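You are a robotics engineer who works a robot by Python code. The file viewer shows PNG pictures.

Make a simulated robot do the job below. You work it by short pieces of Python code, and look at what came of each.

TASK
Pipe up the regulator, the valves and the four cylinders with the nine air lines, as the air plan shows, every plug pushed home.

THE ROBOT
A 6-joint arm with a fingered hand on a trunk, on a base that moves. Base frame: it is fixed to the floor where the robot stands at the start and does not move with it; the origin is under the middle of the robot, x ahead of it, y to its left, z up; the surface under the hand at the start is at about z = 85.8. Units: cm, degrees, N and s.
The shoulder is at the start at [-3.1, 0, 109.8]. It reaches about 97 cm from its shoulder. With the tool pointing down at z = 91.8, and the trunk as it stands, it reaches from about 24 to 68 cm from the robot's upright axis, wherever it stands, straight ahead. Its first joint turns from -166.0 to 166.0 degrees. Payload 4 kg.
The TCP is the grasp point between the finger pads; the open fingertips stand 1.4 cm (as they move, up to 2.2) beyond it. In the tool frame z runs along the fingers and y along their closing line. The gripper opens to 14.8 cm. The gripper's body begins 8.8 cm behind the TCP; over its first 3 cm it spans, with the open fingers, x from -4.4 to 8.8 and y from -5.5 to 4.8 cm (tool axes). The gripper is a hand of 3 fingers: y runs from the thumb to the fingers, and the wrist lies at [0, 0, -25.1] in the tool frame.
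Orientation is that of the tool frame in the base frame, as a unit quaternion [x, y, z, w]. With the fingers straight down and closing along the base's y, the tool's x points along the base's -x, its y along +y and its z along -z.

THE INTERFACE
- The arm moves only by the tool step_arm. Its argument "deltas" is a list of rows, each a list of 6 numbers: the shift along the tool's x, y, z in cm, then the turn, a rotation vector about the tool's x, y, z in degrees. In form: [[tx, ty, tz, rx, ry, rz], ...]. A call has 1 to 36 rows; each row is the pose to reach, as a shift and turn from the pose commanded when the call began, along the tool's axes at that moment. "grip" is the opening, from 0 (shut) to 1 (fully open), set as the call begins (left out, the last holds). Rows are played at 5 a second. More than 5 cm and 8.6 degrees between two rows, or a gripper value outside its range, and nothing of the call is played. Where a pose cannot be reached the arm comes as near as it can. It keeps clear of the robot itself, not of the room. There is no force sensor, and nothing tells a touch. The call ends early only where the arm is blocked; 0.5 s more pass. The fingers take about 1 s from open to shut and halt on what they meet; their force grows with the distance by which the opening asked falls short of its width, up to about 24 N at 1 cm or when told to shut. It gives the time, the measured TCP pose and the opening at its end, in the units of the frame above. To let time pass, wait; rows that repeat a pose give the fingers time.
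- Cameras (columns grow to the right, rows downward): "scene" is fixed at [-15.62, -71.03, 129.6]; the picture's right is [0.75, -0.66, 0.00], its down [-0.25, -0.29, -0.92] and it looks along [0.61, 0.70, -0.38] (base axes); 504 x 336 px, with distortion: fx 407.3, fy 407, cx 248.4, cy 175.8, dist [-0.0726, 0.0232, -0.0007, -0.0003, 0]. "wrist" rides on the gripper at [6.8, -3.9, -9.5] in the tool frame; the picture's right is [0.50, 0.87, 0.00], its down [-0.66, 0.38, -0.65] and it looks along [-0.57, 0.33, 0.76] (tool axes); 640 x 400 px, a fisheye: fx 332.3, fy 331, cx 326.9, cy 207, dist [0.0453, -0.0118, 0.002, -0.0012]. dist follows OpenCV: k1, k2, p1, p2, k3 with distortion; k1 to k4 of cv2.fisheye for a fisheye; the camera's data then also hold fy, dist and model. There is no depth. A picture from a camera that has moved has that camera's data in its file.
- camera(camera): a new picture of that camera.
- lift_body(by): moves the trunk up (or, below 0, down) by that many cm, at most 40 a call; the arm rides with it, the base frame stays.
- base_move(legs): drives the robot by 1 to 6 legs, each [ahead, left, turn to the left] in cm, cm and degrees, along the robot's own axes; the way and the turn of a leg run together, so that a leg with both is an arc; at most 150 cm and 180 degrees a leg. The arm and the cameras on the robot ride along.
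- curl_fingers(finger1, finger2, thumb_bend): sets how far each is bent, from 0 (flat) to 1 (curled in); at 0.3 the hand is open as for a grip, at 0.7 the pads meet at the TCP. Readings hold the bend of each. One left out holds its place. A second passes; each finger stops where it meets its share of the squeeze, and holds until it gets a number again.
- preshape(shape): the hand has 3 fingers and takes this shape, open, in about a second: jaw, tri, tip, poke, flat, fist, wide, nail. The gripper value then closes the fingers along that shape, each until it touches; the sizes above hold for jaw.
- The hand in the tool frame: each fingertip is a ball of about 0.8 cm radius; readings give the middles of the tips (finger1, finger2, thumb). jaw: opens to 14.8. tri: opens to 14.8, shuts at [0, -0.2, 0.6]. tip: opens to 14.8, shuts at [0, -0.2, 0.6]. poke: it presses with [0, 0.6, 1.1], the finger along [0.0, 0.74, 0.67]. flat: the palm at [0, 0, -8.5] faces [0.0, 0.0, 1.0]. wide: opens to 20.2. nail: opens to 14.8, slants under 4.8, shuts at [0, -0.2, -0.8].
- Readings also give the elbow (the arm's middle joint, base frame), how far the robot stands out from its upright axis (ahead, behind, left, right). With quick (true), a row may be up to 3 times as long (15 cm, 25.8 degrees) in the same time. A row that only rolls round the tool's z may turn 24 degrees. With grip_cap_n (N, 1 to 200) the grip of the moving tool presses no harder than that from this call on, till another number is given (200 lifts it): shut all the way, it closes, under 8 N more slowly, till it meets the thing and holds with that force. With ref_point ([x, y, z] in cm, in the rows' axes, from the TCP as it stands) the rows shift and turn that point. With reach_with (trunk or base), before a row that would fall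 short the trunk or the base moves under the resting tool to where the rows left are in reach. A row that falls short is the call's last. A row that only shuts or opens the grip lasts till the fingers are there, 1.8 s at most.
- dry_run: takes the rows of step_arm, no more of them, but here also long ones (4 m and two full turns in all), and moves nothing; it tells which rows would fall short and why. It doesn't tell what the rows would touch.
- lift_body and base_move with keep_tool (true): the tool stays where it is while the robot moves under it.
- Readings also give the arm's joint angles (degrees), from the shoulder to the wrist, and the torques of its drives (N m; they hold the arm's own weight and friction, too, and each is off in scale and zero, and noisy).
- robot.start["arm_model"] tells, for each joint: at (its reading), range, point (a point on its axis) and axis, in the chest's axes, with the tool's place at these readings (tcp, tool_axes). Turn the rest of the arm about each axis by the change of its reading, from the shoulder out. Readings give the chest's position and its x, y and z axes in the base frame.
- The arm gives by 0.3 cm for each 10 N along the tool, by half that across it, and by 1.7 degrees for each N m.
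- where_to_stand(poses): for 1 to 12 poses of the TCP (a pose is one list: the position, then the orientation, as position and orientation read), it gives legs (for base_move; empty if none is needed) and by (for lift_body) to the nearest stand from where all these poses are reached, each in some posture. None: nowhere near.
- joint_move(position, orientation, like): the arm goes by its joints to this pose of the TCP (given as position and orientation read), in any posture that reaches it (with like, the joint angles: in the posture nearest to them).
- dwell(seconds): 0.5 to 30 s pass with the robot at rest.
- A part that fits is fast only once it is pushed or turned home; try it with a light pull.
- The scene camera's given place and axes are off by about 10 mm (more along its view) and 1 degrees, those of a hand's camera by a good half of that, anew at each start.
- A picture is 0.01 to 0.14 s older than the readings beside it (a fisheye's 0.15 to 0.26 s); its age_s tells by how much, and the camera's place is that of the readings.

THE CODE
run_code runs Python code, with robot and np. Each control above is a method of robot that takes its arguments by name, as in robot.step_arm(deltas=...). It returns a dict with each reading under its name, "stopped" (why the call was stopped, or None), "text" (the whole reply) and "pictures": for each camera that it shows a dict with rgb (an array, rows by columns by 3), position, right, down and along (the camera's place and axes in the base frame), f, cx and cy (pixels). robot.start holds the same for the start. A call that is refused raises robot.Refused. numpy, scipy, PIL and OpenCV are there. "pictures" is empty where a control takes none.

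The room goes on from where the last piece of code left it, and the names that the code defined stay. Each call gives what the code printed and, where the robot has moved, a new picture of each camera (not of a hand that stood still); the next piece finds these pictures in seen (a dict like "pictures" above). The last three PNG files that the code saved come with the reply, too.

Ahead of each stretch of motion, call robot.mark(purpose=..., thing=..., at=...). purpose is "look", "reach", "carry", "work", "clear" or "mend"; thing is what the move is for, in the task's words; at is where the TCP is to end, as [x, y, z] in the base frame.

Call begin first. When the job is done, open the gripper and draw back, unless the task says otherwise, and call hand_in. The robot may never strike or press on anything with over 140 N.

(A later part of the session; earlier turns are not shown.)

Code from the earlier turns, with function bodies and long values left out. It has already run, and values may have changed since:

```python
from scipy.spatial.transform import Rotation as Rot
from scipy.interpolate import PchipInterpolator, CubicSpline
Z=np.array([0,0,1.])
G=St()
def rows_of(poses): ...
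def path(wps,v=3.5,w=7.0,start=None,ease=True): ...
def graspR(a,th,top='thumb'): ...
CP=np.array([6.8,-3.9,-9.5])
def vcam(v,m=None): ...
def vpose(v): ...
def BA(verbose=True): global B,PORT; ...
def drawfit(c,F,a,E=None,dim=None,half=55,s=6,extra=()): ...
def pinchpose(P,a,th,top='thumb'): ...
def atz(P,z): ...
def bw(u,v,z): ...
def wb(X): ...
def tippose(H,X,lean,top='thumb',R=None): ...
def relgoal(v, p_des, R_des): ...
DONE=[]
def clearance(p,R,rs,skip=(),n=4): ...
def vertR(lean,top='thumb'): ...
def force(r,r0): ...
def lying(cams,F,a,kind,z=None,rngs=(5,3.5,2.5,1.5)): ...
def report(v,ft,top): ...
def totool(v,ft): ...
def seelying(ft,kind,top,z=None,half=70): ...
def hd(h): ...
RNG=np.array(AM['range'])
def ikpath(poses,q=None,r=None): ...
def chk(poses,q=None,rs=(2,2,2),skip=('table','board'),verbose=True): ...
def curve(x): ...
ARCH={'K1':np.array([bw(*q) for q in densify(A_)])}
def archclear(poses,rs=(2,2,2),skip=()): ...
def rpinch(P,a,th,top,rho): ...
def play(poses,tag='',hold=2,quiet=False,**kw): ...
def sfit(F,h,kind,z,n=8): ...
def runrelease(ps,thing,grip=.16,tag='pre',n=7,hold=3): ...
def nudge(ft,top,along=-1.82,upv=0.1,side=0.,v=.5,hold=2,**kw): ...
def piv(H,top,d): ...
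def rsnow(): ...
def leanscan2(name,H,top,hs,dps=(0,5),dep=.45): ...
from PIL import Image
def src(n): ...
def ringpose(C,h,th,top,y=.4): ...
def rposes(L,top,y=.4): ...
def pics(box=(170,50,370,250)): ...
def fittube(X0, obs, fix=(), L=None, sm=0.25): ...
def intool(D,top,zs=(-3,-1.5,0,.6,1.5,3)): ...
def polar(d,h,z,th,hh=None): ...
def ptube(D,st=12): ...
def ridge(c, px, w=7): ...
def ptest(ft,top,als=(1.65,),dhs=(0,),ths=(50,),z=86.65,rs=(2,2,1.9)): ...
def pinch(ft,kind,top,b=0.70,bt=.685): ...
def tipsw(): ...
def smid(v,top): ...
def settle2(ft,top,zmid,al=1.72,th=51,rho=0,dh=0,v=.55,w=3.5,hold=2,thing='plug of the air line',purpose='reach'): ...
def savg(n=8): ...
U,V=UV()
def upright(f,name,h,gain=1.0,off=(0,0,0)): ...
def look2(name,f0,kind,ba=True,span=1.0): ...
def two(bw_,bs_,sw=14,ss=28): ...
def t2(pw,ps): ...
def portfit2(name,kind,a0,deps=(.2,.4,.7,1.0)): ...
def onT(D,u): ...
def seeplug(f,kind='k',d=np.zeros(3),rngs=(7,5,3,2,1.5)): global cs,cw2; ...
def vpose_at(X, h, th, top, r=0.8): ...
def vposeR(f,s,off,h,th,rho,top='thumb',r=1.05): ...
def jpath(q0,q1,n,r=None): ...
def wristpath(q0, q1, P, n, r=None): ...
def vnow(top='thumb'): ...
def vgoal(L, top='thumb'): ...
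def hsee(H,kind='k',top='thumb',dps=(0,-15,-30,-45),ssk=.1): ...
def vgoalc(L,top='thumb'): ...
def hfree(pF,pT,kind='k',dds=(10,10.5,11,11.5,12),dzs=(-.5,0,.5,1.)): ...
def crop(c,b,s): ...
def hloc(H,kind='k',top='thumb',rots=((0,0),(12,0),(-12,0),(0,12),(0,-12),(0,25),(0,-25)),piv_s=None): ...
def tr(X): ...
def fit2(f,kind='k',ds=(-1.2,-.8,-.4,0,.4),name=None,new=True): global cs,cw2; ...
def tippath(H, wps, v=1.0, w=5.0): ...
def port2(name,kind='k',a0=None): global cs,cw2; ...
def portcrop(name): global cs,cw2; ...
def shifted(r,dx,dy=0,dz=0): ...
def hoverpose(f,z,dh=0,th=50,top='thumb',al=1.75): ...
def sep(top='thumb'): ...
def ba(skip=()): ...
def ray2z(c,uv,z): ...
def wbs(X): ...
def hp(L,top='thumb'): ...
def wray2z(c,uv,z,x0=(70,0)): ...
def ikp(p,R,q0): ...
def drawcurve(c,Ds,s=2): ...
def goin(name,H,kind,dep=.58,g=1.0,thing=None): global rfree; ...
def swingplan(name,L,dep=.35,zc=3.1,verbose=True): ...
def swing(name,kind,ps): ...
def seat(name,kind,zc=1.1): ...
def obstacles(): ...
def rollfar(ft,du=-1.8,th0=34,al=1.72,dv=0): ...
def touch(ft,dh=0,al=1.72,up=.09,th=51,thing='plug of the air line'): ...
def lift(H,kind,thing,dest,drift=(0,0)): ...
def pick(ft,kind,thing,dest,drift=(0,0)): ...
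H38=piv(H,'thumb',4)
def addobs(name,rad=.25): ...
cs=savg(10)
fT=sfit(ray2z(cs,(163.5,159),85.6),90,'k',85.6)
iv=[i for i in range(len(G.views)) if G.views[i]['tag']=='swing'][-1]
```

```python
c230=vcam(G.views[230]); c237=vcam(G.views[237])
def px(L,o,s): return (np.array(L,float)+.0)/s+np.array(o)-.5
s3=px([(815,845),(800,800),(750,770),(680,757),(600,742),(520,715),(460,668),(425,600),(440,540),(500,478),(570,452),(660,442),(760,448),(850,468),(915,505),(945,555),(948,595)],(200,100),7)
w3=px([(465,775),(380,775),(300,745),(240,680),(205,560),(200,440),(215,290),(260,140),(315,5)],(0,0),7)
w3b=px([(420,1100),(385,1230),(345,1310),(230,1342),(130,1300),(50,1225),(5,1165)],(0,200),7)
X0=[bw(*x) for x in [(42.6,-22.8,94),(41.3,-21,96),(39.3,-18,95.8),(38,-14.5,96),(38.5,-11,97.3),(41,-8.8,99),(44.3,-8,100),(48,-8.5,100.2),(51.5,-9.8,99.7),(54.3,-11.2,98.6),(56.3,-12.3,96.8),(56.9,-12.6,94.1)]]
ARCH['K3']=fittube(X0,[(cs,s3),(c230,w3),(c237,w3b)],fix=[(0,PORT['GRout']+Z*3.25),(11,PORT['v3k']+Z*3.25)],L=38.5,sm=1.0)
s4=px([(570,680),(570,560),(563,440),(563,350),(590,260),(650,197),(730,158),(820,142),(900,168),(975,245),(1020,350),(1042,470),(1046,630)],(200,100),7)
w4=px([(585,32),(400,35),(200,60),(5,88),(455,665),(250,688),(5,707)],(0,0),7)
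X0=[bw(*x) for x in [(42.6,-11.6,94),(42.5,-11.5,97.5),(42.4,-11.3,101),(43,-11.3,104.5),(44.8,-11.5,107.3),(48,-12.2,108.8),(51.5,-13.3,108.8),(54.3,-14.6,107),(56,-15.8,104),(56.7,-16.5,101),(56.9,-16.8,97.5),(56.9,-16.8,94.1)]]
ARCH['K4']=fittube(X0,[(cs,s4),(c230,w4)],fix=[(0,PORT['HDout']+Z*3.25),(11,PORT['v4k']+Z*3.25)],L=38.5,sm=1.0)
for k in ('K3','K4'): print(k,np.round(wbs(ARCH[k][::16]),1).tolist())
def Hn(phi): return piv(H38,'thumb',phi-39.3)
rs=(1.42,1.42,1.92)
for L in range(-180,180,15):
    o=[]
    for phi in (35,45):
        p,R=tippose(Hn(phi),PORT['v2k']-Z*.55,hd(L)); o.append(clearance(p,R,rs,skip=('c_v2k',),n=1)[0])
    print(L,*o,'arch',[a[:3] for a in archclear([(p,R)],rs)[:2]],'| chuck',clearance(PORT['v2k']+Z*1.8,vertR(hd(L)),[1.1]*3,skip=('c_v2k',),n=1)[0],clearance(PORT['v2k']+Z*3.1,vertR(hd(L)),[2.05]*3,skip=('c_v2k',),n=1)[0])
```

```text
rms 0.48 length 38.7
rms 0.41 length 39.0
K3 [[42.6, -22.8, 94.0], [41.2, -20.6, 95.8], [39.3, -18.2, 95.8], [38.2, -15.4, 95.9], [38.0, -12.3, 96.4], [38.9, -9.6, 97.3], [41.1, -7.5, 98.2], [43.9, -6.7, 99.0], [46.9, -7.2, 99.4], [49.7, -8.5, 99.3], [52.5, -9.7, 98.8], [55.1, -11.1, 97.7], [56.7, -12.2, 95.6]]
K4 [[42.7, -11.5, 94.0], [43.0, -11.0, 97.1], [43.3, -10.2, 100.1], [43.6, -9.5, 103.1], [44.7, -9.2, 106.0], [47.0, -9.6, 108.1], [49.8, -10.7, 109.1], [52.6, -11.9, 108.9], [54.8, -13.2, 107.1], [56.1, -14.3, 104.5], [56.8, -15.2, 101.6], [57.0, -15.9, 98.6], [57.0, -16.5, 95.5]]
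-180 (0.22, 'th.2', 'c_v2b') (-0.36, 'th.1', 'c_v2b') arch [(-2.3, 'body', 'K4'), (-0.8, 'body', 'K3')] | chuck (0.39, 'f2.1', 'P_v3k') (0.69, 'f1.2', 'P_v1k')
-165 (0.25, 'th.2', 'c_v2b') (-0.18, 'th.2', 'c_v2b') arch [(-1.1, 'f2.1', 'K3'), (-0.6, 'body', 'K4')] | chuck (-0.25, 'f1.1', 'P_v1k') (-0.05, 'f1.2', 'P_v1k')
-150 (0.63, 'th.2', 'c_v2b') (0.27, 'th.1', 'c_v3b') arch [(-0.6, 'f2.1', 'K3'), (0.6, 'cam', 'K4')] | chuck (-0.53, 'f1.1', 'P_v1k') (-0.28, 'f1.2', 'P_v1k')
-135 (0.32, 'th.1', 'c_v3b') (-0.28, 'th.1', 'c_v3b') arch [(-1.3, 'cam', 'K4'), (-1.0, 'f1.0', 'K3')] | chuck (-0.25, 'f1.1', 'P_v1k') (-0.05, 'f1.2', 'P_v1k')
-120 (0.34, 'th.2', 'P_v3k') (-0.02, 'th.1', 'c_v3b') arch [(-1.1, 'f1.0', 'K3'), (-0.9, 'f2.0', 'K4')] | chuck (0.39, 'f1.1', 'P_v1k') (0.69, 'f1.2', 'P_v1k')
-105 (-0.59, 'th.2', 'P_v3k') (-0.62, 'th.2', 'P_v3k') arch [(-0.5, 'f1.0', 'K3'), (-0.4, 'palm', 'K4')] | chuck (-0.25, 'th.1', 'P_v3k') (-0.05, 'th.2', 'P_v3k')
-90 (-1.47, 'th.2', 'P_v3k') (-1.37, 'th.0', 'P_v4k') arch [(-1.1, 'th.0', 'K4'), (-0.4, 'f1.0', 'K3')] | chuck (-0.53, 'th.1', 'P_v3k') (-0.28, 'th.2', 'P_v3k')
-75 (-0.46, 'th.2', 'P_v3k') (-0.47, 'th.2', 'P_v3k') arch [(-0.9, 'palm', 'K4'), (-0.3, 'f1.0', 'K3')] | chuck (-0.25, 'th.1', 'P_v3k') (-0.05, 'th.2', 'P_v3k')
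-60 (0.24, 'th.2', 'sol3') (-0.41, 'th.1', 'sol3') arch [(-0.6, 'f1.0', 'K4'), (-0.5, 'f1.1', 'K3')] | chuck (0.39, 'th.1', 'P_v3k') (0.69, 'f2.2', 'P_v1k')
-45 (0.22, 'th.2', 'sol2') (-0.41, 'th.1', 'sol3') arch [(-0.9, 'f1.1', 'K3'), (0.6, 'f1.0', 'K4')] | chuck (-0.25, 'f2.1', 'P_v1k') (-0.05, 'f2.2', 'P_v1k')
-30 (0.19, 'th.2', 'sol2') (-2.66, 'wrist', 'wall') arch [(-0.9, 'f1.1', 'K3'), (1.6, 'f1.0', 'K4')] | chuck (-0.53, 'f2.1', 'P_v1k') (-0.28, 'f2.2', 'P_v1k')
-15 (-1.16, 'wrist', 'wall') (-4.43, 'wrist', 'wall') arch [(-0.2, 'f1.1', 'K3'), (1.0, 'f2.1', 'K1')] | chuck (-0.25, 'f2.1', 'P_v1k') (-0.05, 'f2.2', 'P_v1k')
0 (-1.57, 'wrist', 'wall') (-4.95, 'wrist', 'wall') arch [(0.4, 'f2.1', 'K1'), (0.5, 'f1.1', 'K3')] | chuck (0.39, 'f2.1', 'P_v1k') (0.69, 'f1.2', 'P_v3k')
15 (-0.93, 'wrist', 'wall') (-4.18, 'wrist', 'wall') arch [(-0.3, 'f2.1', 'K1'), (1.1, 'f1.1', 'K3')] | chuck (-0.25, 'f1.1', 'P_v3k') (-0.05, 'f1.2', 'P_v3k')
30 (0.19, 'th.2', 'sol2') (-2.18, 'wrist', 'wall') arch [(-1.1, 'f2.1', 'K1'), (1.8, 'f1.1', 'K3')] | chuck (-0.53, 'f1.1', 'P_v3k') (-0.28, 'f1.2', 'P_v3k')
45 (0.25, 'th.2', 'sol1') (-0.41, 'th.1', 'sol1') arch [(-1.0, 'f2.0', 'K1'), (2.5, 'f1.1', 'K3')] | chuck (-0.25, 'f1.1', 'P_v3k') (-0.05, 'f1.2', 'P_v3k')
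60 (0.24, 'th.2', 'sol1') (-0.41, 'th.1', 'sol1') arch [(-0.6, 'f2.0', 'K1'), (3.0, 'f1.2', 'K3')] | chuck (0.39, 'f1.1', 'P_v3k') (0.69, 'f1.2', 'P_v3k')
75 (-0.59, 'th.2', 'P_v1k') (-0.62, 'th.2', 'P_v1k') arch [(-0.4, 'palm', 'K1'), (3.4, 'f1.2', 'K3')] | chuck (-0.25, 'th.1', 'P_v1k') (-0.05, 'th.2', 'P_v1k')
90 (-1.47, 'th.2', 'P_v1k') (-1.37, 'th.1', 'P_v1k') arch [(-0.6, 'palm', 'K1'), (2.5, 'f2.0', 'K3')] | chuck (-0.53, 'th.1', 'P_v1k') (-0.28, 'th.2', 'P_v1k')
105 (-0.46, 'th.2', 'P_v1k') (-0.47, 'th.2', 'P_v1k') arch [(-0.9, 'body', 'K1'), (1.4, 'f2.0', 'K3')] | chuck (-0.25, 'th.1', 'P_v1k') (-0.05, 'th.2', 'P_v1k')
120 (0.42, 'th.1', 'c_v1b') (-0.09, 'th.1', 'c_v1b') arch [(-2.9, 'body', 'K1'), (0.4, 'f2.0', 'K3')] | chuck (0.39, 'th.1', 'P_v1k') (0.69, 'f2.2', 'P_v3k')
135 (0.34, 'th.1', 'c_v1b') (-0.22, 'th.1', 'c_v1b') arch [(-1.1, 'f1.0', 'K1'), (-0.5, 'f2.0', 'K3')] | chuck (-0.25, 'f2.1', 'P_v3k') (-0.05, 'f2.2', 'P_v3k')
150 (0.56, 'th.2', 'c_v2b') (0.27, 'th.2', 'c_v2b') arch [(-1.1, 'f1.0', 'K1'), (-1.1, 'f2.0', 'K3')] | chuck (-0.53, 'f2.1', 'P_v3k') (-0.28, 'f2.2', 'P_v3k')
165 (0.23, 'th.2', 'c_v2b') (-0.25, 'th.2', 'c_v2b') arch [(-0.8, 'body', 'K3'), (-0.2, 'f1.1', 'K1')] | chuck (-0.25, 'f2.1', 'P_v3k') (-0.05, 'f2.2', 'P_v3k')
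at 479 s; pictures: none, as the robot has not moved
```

```python
rs=(1.42,1.42,1.25)
for L in (-40,-48,-55,-62,-120,-135,-150):
    for phi in (33,39,45):
        p,R=tippose(Hn(phi),PORT['v2k']-Z*.55,hd(L)); q=ikp(p,R,[30,55,0,50,35,85,-140]); ca=wb(p+R.apply(CP))
        print(L,phi,clearance(p,R,rs,skip=('c_v2k',),n=2),[a[:3] for a in archclear([(p,R)],rs)[:2]],np.round(q[:7]).astype(int).tolist(),'cam',np.round(ca,1))
print(np.round(ikp(PORT['v2k']+Z*2,vertR(hd(-60)),[20,40,0,70,4,60,-130])))
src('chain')
```

```text
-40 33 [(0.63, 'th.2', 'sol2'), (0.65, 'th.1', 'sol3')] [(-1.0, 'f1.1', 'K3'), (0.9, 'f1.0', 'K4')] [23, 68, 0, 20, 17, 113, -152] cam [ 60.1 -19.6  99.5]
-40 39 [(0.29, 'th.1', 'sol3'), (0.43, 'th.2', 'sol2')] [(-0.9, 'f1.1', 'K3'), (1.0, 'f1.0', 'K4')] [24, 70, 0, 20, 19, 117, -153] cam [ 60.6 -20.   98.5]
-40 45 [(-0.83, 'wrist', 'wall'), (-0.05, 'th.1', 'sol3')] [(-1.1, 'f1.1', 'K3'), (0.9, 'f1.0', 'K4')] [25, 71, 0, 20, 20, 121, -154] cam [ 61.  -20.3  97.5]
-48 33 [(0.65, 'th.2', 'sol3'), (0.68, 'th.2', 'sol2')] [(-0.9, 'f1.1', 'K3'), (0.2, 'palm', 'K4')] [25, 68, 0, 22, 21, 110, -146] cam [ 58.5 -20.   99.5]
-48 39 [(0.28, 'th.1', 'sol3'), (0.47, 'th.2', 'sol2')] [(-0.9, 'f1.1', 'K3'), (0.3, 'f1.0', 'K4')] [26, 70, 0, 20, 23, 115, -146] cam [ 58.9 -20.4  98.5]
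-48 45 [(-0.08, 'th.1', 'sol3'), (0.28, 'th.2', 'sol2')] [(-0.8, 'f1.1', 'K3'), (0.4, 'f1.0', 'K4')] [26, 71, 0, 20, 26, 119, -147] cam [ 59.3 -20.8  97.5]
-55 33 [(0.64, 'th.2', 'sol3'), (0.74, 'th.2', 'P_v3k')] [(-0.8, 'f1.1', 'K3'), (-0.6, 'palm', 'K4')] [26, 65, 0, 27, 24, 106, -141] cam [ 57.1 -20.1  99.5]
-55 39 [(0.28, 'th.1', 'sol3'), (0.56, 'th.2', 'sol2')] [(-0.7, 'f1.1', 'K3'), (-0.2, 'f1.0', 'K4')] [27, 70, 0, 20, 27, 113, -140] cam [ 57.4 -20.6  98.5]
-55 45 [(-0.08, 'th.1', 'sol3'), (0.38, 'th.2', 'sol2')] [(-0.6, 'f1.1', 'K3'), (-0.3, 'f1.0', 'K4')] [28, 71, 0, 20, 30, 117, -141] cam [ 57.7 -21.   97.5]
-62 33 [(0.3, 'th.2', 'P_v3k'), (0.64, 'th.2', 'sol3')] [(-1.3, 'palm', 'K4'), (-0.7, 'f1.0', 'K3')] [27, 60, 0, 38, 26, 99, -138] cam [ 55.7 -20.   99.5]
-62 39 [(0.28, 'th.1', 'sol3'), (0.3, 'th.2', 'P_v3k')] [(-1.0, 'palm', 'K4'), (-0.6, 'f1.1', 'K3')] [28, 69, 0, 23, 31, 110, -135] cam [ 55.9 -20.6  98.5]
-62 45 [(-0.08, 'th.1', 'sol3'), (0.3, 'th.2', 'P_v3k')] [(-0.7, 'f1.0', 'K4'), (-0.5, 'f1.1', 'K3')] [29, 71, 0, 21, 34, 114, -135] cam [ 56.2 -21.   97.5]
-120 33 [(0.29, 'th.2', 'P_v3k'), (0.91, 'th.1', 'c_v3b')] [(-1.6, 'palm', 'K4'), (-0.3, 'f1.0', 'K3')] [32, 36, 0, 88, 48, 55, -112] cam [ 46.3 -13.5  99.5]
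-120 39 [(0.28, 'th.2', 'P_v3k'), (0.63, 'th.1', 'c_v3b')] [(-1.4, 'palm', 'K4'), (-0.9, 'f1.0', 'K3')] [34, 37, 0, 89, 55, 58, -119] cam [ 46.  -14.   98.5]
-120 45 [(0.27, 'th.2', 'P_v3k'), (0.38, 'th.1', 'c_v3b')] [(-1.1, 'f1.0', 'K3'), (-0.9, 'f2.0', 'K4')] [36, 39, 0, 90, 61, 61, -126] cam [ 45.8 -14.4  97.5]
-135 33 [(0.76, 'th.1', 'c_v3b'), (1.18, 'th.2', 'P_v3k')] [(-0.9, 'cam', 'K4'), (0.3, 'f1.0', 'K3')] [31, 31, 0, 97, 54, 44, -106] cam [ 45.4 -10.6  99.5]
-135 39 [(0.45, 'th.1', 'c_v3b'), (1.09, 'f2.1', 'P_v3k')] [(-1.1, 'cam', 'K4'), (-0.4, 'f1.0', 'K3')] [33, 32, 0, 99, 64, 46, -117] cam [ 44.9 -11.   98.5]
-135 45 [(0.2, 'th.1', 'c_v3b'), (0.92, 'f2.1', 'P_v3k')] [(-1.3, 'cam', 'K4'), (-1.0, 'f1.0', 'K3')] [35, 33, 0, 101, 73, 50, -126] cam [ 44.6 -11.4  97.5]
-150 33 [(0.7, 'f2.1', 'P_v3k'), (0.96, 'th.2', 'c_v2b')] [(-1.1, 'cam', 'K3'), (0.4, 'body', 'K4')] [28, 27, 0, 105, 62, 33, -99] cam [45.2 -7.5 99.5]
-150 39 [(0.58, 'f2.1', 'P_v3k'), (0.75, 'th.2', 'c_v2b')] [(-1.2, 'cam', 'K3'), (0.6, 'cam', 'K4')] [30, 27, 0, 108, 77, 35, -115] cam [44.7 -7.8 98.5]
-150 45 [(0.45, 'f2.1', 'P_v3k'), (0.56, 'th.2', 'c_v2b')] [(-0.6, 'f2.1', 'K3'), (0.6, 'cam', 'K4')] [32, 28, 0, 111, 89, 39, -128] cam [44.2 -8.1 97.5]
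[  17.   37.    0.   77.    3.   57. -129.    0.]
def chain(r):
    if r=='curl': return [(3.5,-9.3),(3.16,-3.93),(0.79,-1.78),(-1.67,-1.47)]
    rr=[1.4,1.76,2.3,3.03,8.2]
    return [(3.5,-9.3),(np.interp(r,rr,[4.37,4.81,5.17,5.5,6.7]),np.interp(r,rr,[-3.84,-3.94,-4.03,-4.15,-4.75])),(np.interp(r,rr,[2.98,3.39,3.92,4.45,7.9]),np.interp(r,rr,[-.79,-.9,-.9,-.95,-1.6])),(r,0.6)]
at 479 s; pictures: none, as the robot has not moved
```

```python
for k in ('trunk travel left (down, up)','robot x, y, heading','stands out','chest position','chest axes','elbow'): print(k,G.r[k])
poses=[]
for L,phi,h in ((-52,39,-.55),(-52,44,-.55),(-52,39,4)):
    p,R=tippose(Hn(phi),PORT['v2k']+Z*h,hd(L)); poses.append(list(p)+list(R.as_quat()))
w=robot.where_to_stand(poses=[[float(x) for x in q] for q in poses]); print(w['text'])
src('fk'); print(RNG)
Image.fromarray(crop(vcam(G.views[213]),(0,0,200,260),5)).save('a.png')
```

```text
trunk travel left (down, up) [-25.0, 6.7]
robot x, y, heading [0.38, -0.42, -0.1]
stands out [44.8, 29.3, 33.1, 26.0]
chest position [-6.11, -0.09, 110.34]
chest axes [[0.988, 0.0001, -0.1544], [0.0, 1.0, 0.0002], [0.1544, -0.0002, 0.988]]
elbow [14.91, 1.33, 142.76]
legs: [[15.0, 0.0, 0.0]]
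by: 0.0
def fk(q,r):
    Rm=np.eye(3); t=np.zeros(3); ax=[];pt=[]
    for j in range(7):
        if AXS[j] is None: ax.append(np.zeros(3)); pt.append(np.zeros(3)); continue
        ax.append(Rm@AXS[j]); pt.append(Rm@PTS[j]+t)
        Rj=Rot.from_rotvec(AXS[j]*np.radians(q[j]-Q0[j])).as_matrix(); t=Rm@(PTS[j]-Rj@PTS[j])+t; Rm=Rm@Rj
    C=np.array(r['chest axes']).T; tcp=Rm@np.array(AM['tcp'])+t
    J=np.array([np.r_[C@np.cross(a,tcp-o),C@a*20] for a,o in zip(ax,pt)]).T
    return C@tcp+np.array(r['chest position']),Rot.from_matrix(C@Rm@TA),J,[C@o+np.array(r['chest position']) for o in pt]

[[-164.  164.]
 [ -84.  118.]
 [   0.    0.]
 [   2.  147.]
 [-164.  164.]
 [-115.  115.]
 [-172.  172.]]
at 479 s; pictures: scene, wrist, a.png
```

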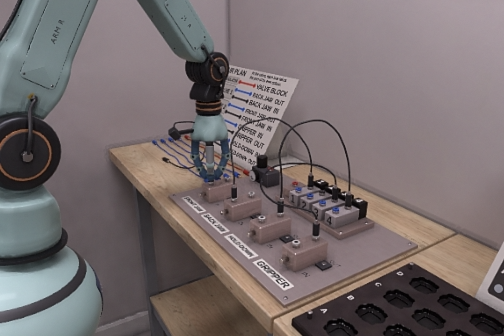

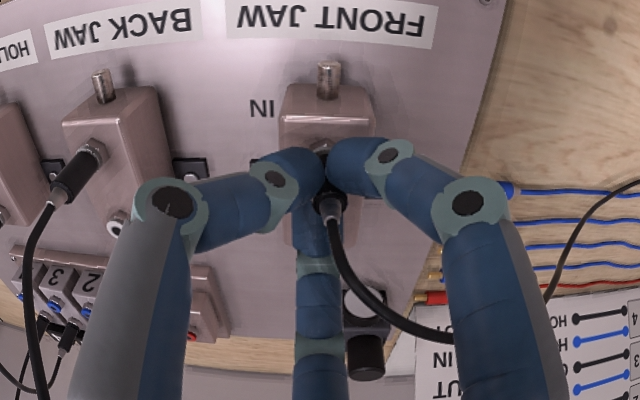

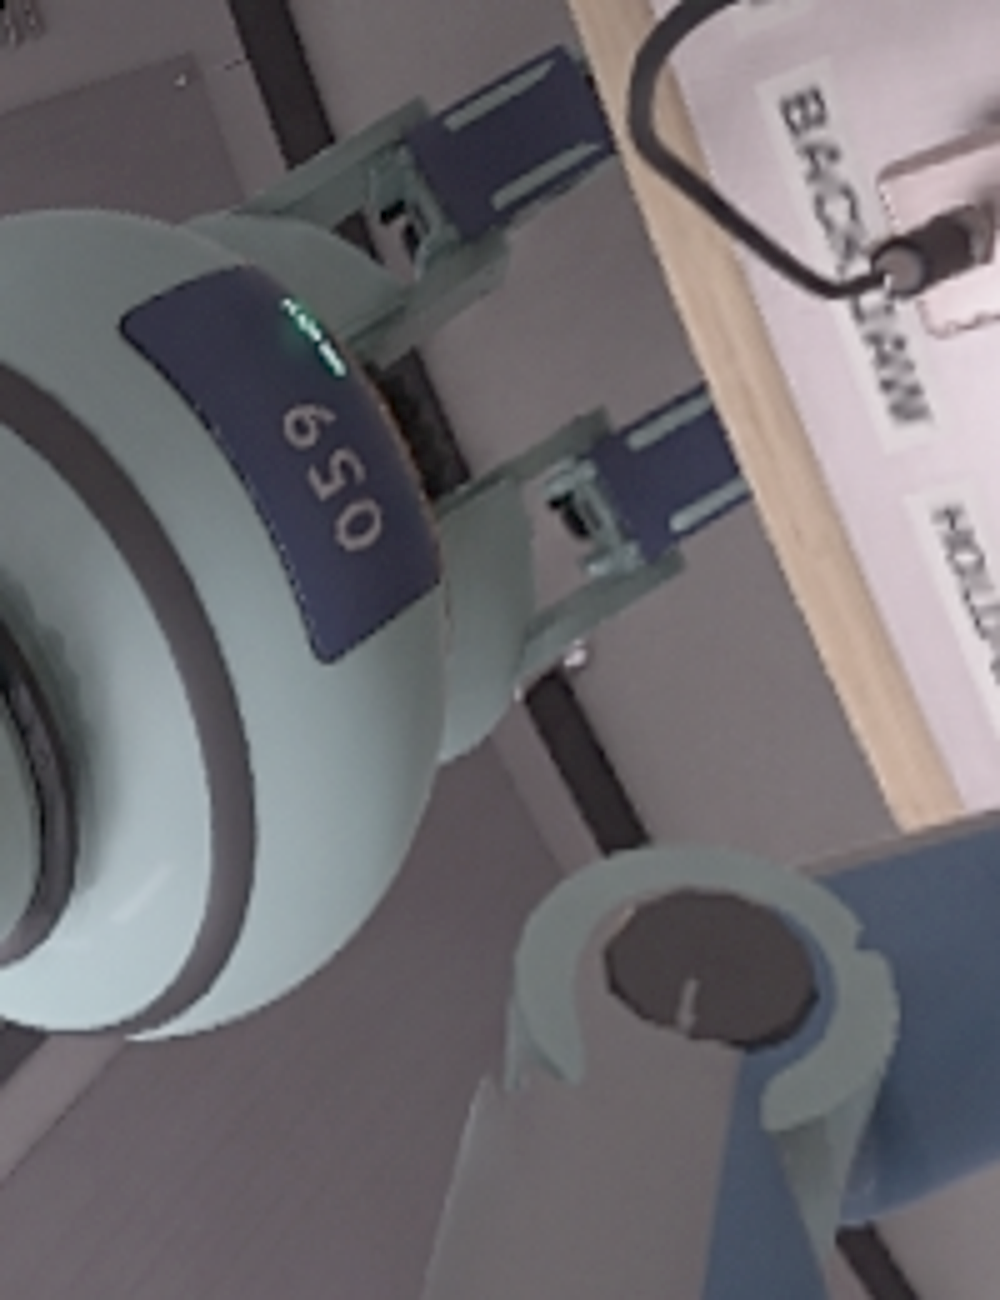

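```python
def curveP(pts):
    pts=np.array(pts); s=np.r_[0,np.cumsum(np.linalg.norm(np.diff(pts,axis=0),axis=1))]; f=PchipInterpolator(s/s[-1],pts); return lambda t:f(t)
def flipq(q): q=np.array(q[:7],float); q[4]=(q[4]+360)%360-180; q[5]*=-1; q[6]=(q[6]+360)%360-180; return q
def rowchk(ps,start=None):
    P=[start or (G.p,G.R)]+ps
    print('max row %.1f cm %.1f deg'%(max(np.linalg.norm(a[0]-b[0]) for a,b in zip(P,P[1:])),max(np.degrees((a[1].inv()*b[1]).magnitude()) for a,b in zip(P,P[1:]))))
p1=atz(G.p,G.r['position'][2]+.1); R1=G.R
ps1=[(p1,R1)]*2+path([(p1+bw(-.1,-.2,3.2),R1),(p1+bw(-1.5,-1.8,9),R1)],v=3,w=8,start=(p1,R1),ease=False)
qa=ikpath(ps1)[-1,:7]; pa=ps1[-1][0]
Pm=wb(fT['F']-fT['a']*1.75); hT=96
pe,Re=pinchpose(bw(Pm[0],Pm[1]-.3,88.2),hd(hT),50); pm,Rm=pe+Z*4+bw(0,-1,0),Re
qb=flipq(ikp(pm,Rm,[-22,35,0,105,100,35,55])); print(np.round(qa),np.round(qb))
ps2=wristpath(qa,qb,curveP([pa,bw(36.5,14,106),bw(37.5,27,105),bw(39,39,99),pm]),29)
ps3=path([(pe,Re)],v=2,start=ps2[-1]); ps=ps1+ps2+ps3; rowchk(ps); Q=chk(ps,skip=('table','c_FJin')); print(archclear(ps)[:2]); print(np.round(Q[::3,:7]))
```

```text
[ -5.   3.   0. 117.  -1.  51. -48.] [ -21.   34.    0.  101. -103.  -43. -130.]
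max row 2.4 cm 9.6 deg
rows 39 end q [ -21.   39.    0.  100.  -99.  -42. -135.] min margin [137.  76.  99.  15.  61.  64.  37.] min q6 1 max step 4 err 0.01 clear ((1.63, 'f2.2', 'c_FJout'), 0)
[(3.5, 'th.0', 'K1', 3), (13.4, 'th.0', 'K3', 2)]
[[  -6.   14.    0.  119.   -2.   38.  -46.]
 [  -6.    9.    0.  117.   -2.   45.  -46.]
 [  -6.    1.    0.  118.   -3.   49.  -50.]
 [ -15.   -7.    0.  125.  -14.   39.  -59.]
 [ -21.   -8.    0.  129.  -25.   29.  -67.]
 [ -25.   -7.    0.  132.  -36.   19.  -76.]
 [ -27.   -4.    0.  132.  -47.    9.  -85.]
 [ -27.   -0.    0.  131.  -58.   -1.  -94.]
 [ -25.    6.    0.  128.  -68.  -11. -102.]
 [ -23.   14.    0.  122.  -79.  -21. -111.]
 [ -22.   23.    0.  114.  -90.  -31. -120.]
 [ -21.   33.    0.  103. -101.  -41. -129.]
 [ -21.   37.    0.  101. -101.  -42. -133.]]
at 479 s; pictures: none, as the robot has not moved
```

```python
ps2=wristpath(qa,qb,curveP([pa,bw(36.5,14,106),bw(37.5,27,105),bw(39,39,99),pm]),33)
ps=ps1+ps2+path([(pe,Re)],v=2,start=ps2[-1]); rowchk(ps)
DONE.append('FJin')
def leave(ps,n,name,thing,grip=.165,grip2=.15,hold=3):
    robot.mark(purpose='clear',thing='air line at '+name,at=ps[n-1][0].tolist())
    r=robot.step_arm(deltas=rows_of(ps[:n]),grip=grip); G.r=r; G.p,G.R=ps[n-1][0].copy(),ps[n-1][1]
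    if r['stopped'] or 'out of reach' in r['text']: print(r['text']); raise RuntimeError('short')
    robot.mark(purpose='reach',thing=thing,at=ps[-1][0].tolist())
    return play(ps[n:],tag='hover',hold=hold,grip=grip2)
leave(ps,len(ps1)+4,'FJin','other plug of the last black air line')
pics((120,80,330,250)); fT2=seelying(fT,'k','thumb',85.6)
```

```text
max row 2.4 cm 8.4 deg
t 488.9 pos [46.57, 38.06, 89.23] err [0.   0.04 0.03] rot err [ 0.21  0.1  -0.19] gap 2.21 stopped None
  tips [[1.48, 0.88, 0.57], [-1.68, 1.01, 0.6], [0.09, -1.87, 0.64]] bend [0.64, 0.64, 0.64] 
  q [-21.2, 39.1, 0.0, 100.1, -98.2, -41.9, -135.2] tau [-1.2, -22.25, -0.3, -5.08, 0.29, -0.62, 0.05]
lying [38.9  47.01 85.59] heading 99.8 phi 39.8 skew -3.9 | along -2.03 up 2.52 side -0.29 n [18] rms 0.44
at 489 s; pictures: scene, wrist, w.png, s.png, a.png
```

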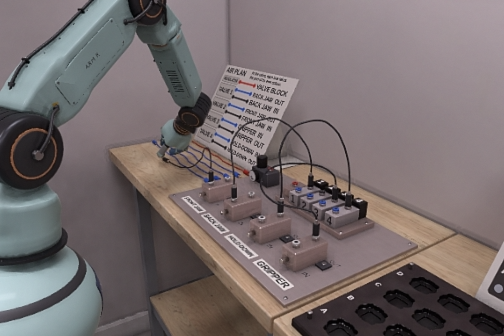

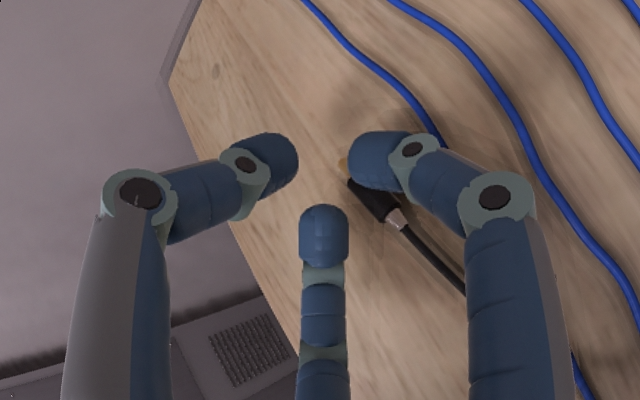

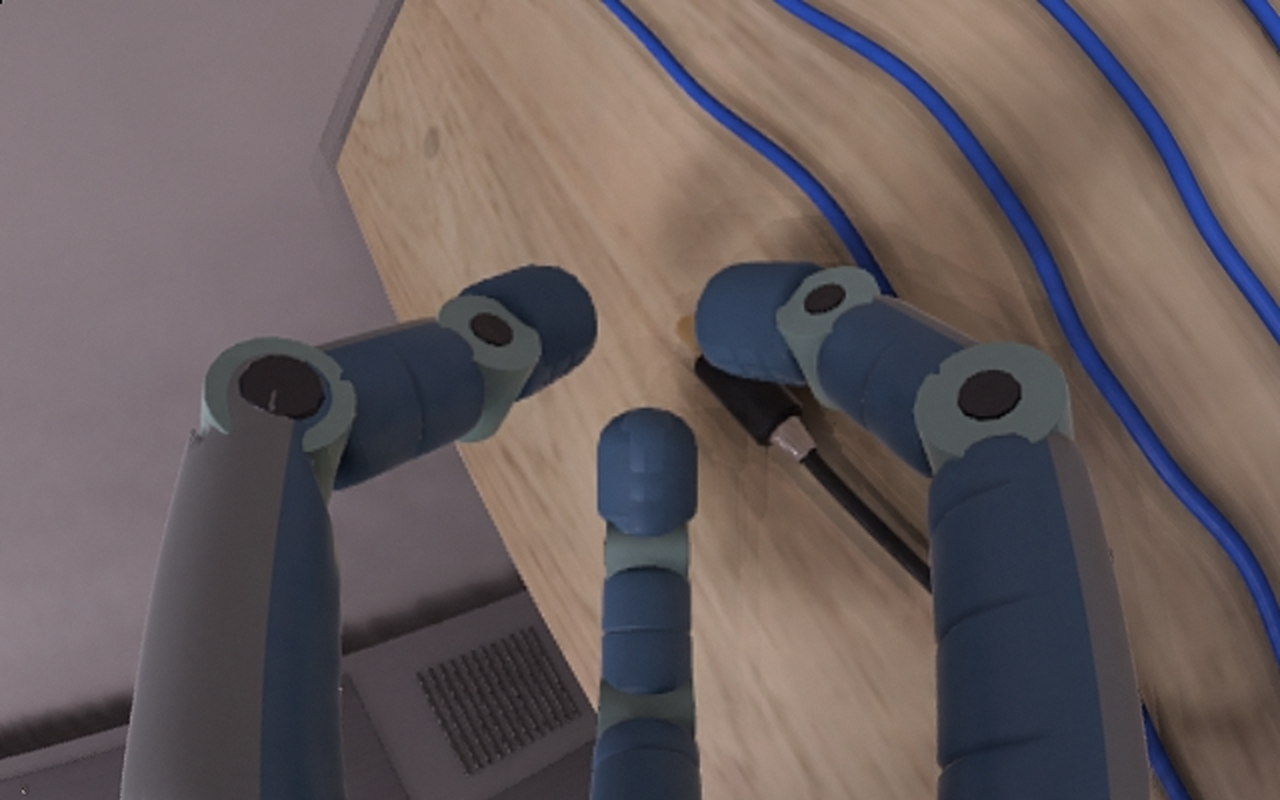

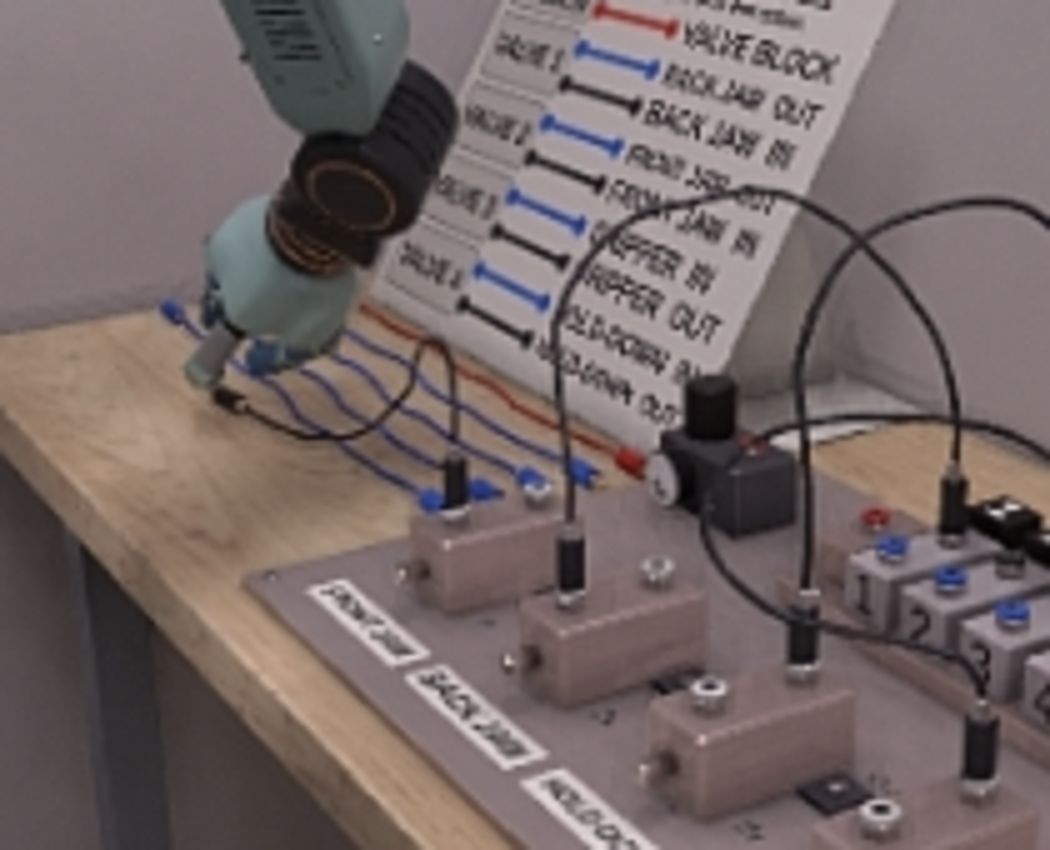

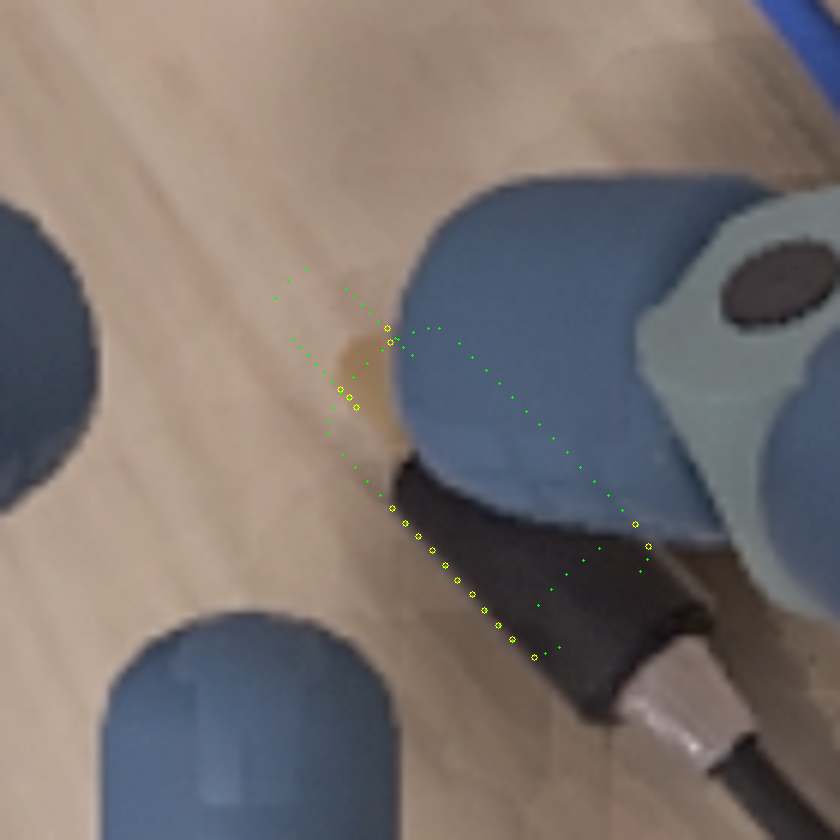

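```python
def seely(ft,kind,z,shifts=(0,-.8,.8)):
    v=G.views[-1]; c=vcam(v); best=None; l=np.cross(Z,ft['a'])
    for s in shifts:
        for dl,da in [(0,0),(.3,0),(-.3,0),(0,9),(0,-9)]:
            a=Rot.from_euler('z',da,degrees=True).apply(ft['a']); f=lying([c],ft['F']-ft['a']*1.2+a*1.2+l*dl+ft['a']*s,a,kind,z); sc=f['n'][0]**1.5/(0.7+f['rms'])
            if best is None or sc>best[0]: best=(sc,f)
    f=best[1]; print('lying',wb(f['F']),'heading %.1f'%np.degrees(np.arctan2(f['a']@V,f['a']@U)),report(v,totool(v,f),'thumb'))
    Image.fromarray(drawfit(c,f['F'],f['a'],f['E'][0],None,70,6)).save('a.png'); return f
fT2=seely(fT2,'k',85.6); Image.open('a.png').save('b.png')
assert fT2['n'][0]>=28 and -1.5<wb(fT2['F'])[1]-47.01<-.4
def touch2(ft,dh=0,al=1.72,up=.11,th=52,thing='plug of the air line'):
    r0=G.r; vw=G.views[-1]; a=Rot.from_euler('z',dh,degrees=True).apply(ft['a']); _,R=rpinch(ft['F'],a,th,'thumb',0)
    p=ft['F']-ft['a']*al+Z*up-R.apply(smid(vw,'thumb')); pg,Rg=relgoal(vw,p,R); d=pg-G.p; print('settle',wb(d))
    robot.mark(purpose='reach',thing=thing,at=pg.tolist())
    ps=path([(pg+Z*min(1.3,-d[2]*.6),Rg),(pg+Z*.3,Rg)],v=.7,w=3.5,ease=False)+[(pg+Z*.1,Rg),(pg,Rg)]
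    play(ps,tag='settle',hold=3); print('force',force(G.r,r0)); return r0
r0=touch2(fT2,thing='other plug of the last black air line'); fT3=seely(fT2,'k',85.58,(0,))
```

```text
lying [39.   46.27 85.54] heading 99.0 phi 39.6 skew -3.2 | along -1.29 up 2.57 side -0.33 n [33] rms 0.83
settle [-0.36 -0.54 -2.45]
t 491.2 pos [46.08, 37.47, 86.82] err [-0.04 -0.08  0.07] rot err [-0.12  0.05  0.11] gap 2.36 stopped None
  tips [[1.59, 0.92, 0.5], [-1.66, 0.9, 0.46], [0.09, -1.87, 0.64]] bend [0.65, 0.65, 0.64] 
  q [-19.8, 42.8, 0.0, 98.7, -98.1, -45.4, -139.9] tau [-1.27, -19.58, -0.07, -3.65, 0.16, -0.27, 0.03]
force [ 0.36 -1.28  3.81]
lying [38.91 46.32 85.49] heading 100.2 phi 37.7 skew -1.0 | along -1.90 up 0.29 side 0.03 n [43] rms 0.83
at 491 s; pictures: scene, wrist, b.png, a.png
```

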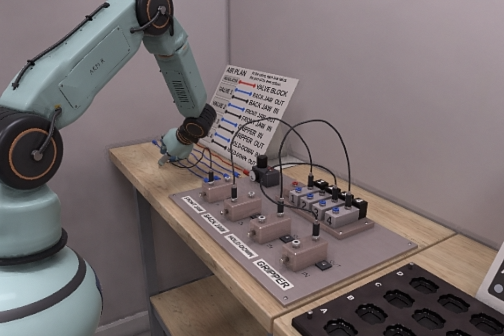

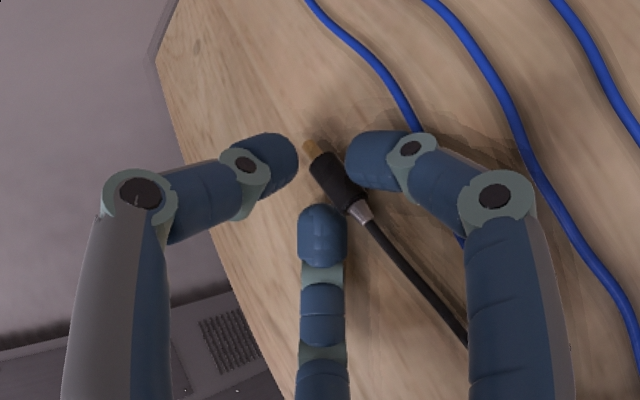

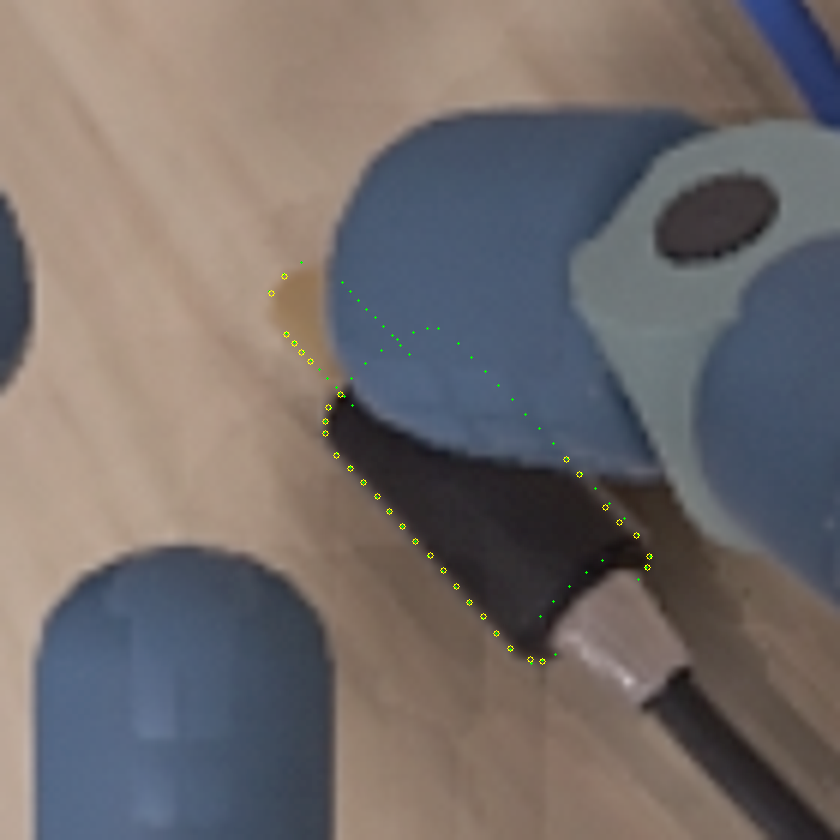

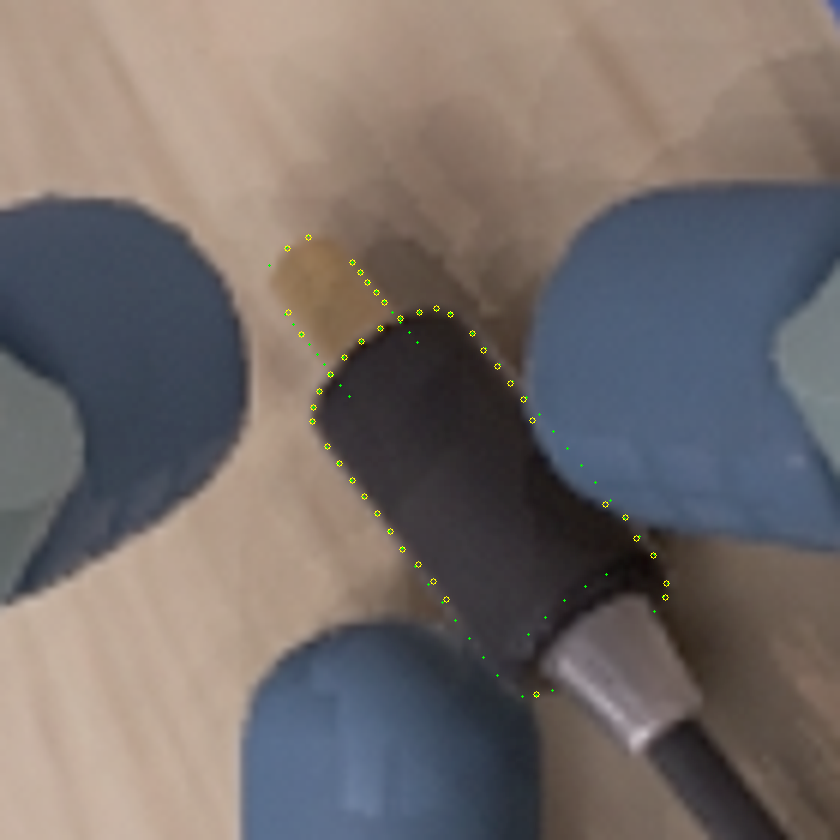

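```python
H=pick(fT3,'k','other plug of the last black air line to valve 2 black port','v2k',(0,-.6))
```

```text
t 492.5 pos [46.08, 37.59, 86.85] err [-0.04  0.04  0.1 ] rot err [0.04 0.2  0.05] gap 0.78 stopped None
  tips [[0.51, 0.29, 0.52], [-1.74, 0.52, 0.75], [0.09, -1.87, 0.64]] bend [0.7, 0.64, 0.64] 
  q [-19.8, 43.0, 0.0, 98.5, -98.1, -45.5, -139.9] tau [-0.72, -20.42, -0.28, -4.26, -0.03, -0.53, 0.03]
r [0.59 1.82 1.87]
in hand F [-0.6  -0.26  2.39] a [-0.06 -0.54  0.84] phi 32.8 skew -3.7 | along -1.83 up 0.39 side 0.13 n [24] rms 0.77
sep 2.27
at 493 s; pictures: scene, wrist, a.png
```

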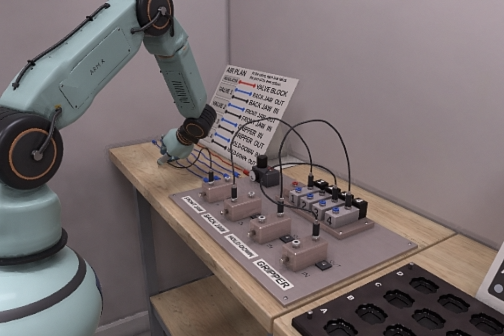

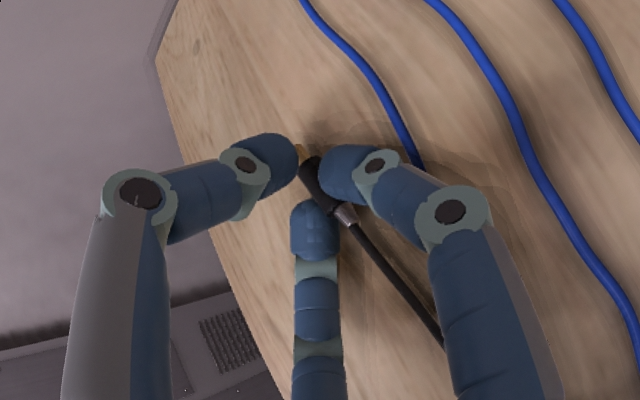

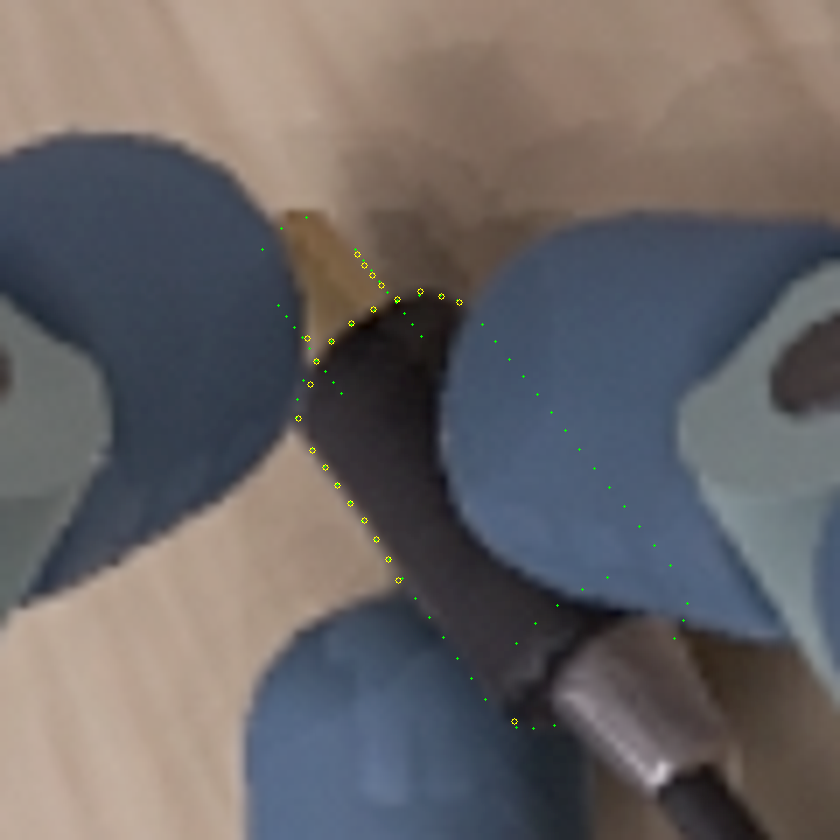

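```python
vw=G.views[-1]; p,R=vpose(vw); sh=R.apply([-.45,0,0]); sh[2]=0
robot.mark(purpose='mend',thing='centre again on the other plug of the last black air line',at=(G.p+sh).tolist())
play([(G.p+Z*.3,G.R)]*2+[(G.p+sh+Z*.3,G.R),(G.p+sh+Z*.12,G.R)],tag='settle',grip=.15,hold=3)
print(force(G.r,r0)); fT3=seely(dict(fT3,F=fT3['F']+R.apply([-.5,0,0])),'k',85.52,(0,))
```

```text
t 494.5 pos [45.68, 37.49, 87.11] err [ 0.01 -0.06  0.24] rot err [-0.12  0.2   0.05] gap 2.23 stopped None
  tips [[1.6, 0.87, 0.57], [-1.77, 0.92, 0.76], [0.09, -1.87, 0.64]] bend [0.64, 0.63, 0.64] 
  q [-19.9, 42.4, 0.0, 99.5, -97.7, -45.3, -140.4] tau [-0.34, -21.46, -0.23, -4.18, 0.25, -0.12, 0.0]
[-0.79  0.8   1.84]
lying [38.44 46.59 85.52] heading 100.6 phi 38.3 skew -1.4 | along -2.05 up 0.31 side 0.08 n [41] rms 0.75
at 494 s; pictures: scene, wrist, a.png
```

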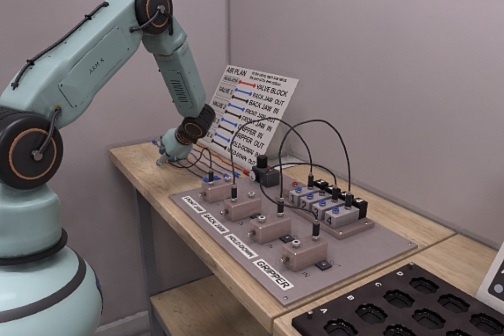

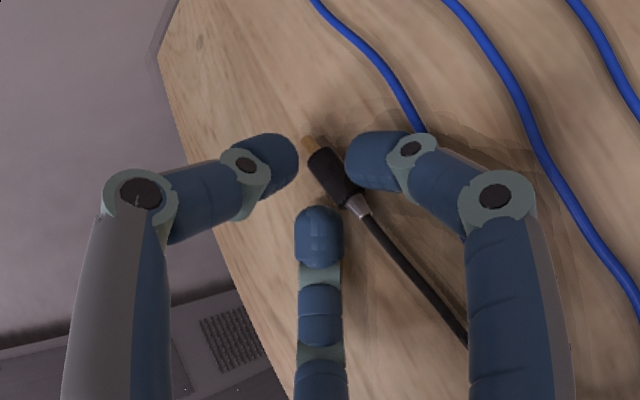

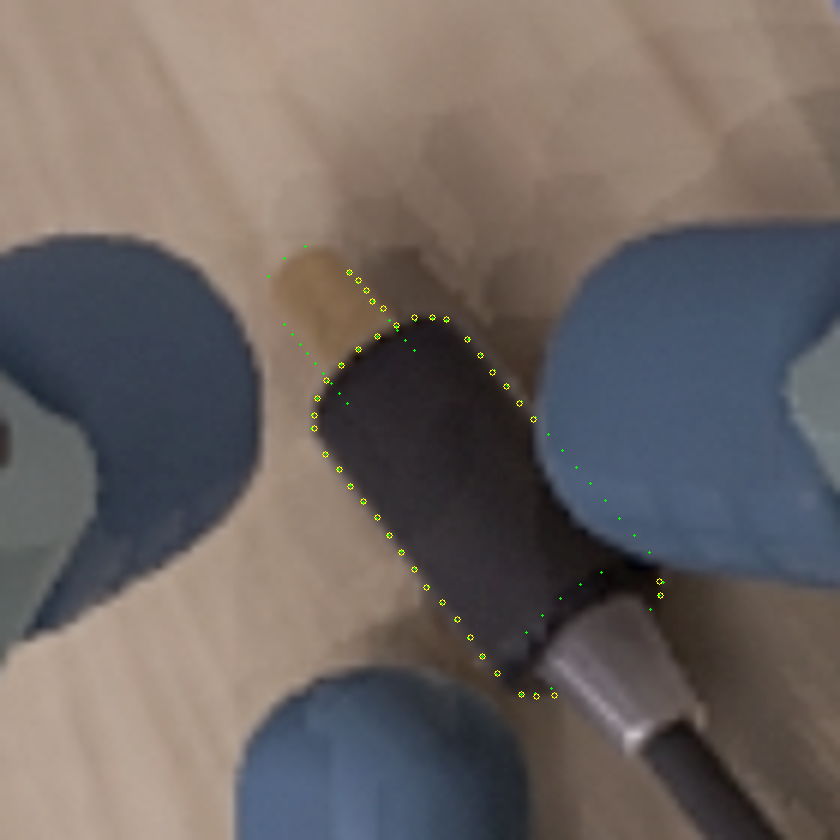

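```python
vw=G.views[-1]; p,R=vpose(vw); tw=np.array([p+R.apply(t) for t in vw['tips']]); print(wbs(tw))
Rn=Rot.from_rotvec(hd(100.6)*np.radians(1.0))*graspR(hd(100),50.5); m=smid(vw,'thumb'); print('f1,f2 height',[round(Rn.apply([s*1.6,.9,.6])[2],3) for s in (1,-1)])
pn=fT3['F']-fT3['a']*1.74+Z*.27-Rn.apply(m); pg=pn+(G.p-p)*[1,1,0]; Rg=Rn*R.inv()*G.R; print(wb(pg-G.p))
play([((G.p+pg)/2+Z*.3,Rg),(pg+Z*.25,Rg),(pg+Z*.08,Rg),(pg,Rg)],tag='settle',hold=3)
print(force(G.r,r0)); fT3=seely(fT3,'k',85.52,(0,))
```

```text
[[40.41 44.77 85.91]
 [37.06 44.35 85.76]
 [38.64 46.26 88.02]]
f1,f2 height [np.float64(-1.104), np.float64(-1.048)]
[-0.05  0.33  0.04]
t 496.2 pos [45.63, 37.85, 86.97] err [-0.05 -0.04  0.07] rot err [-0.15  0.09 -0.18] gap 2.2 stopped None
  tips [[1.65, 0.96, 0.57], [-1.7, 0.84, 0.6], [0.09, -1.87, 0.64]] bend [0.64, 0.64, 0.64] 
  q [-20.4, 42.4, 0.0, 98.3, -100.5, -44.8, -136.9] tau [-2.04, -20.12, 0.07, -4.08, 0.12, -0.62, 0.1]
[ 1.19 -1.7   2.78]
lying [38.39 46.61 85.46] heading 100.5 phi 39.4 skew -0.7 | along -1.84 up 0.40 side -0.00 n [44] rms 1.12
at 496 s; pictures: scene, wrist, a.png
```

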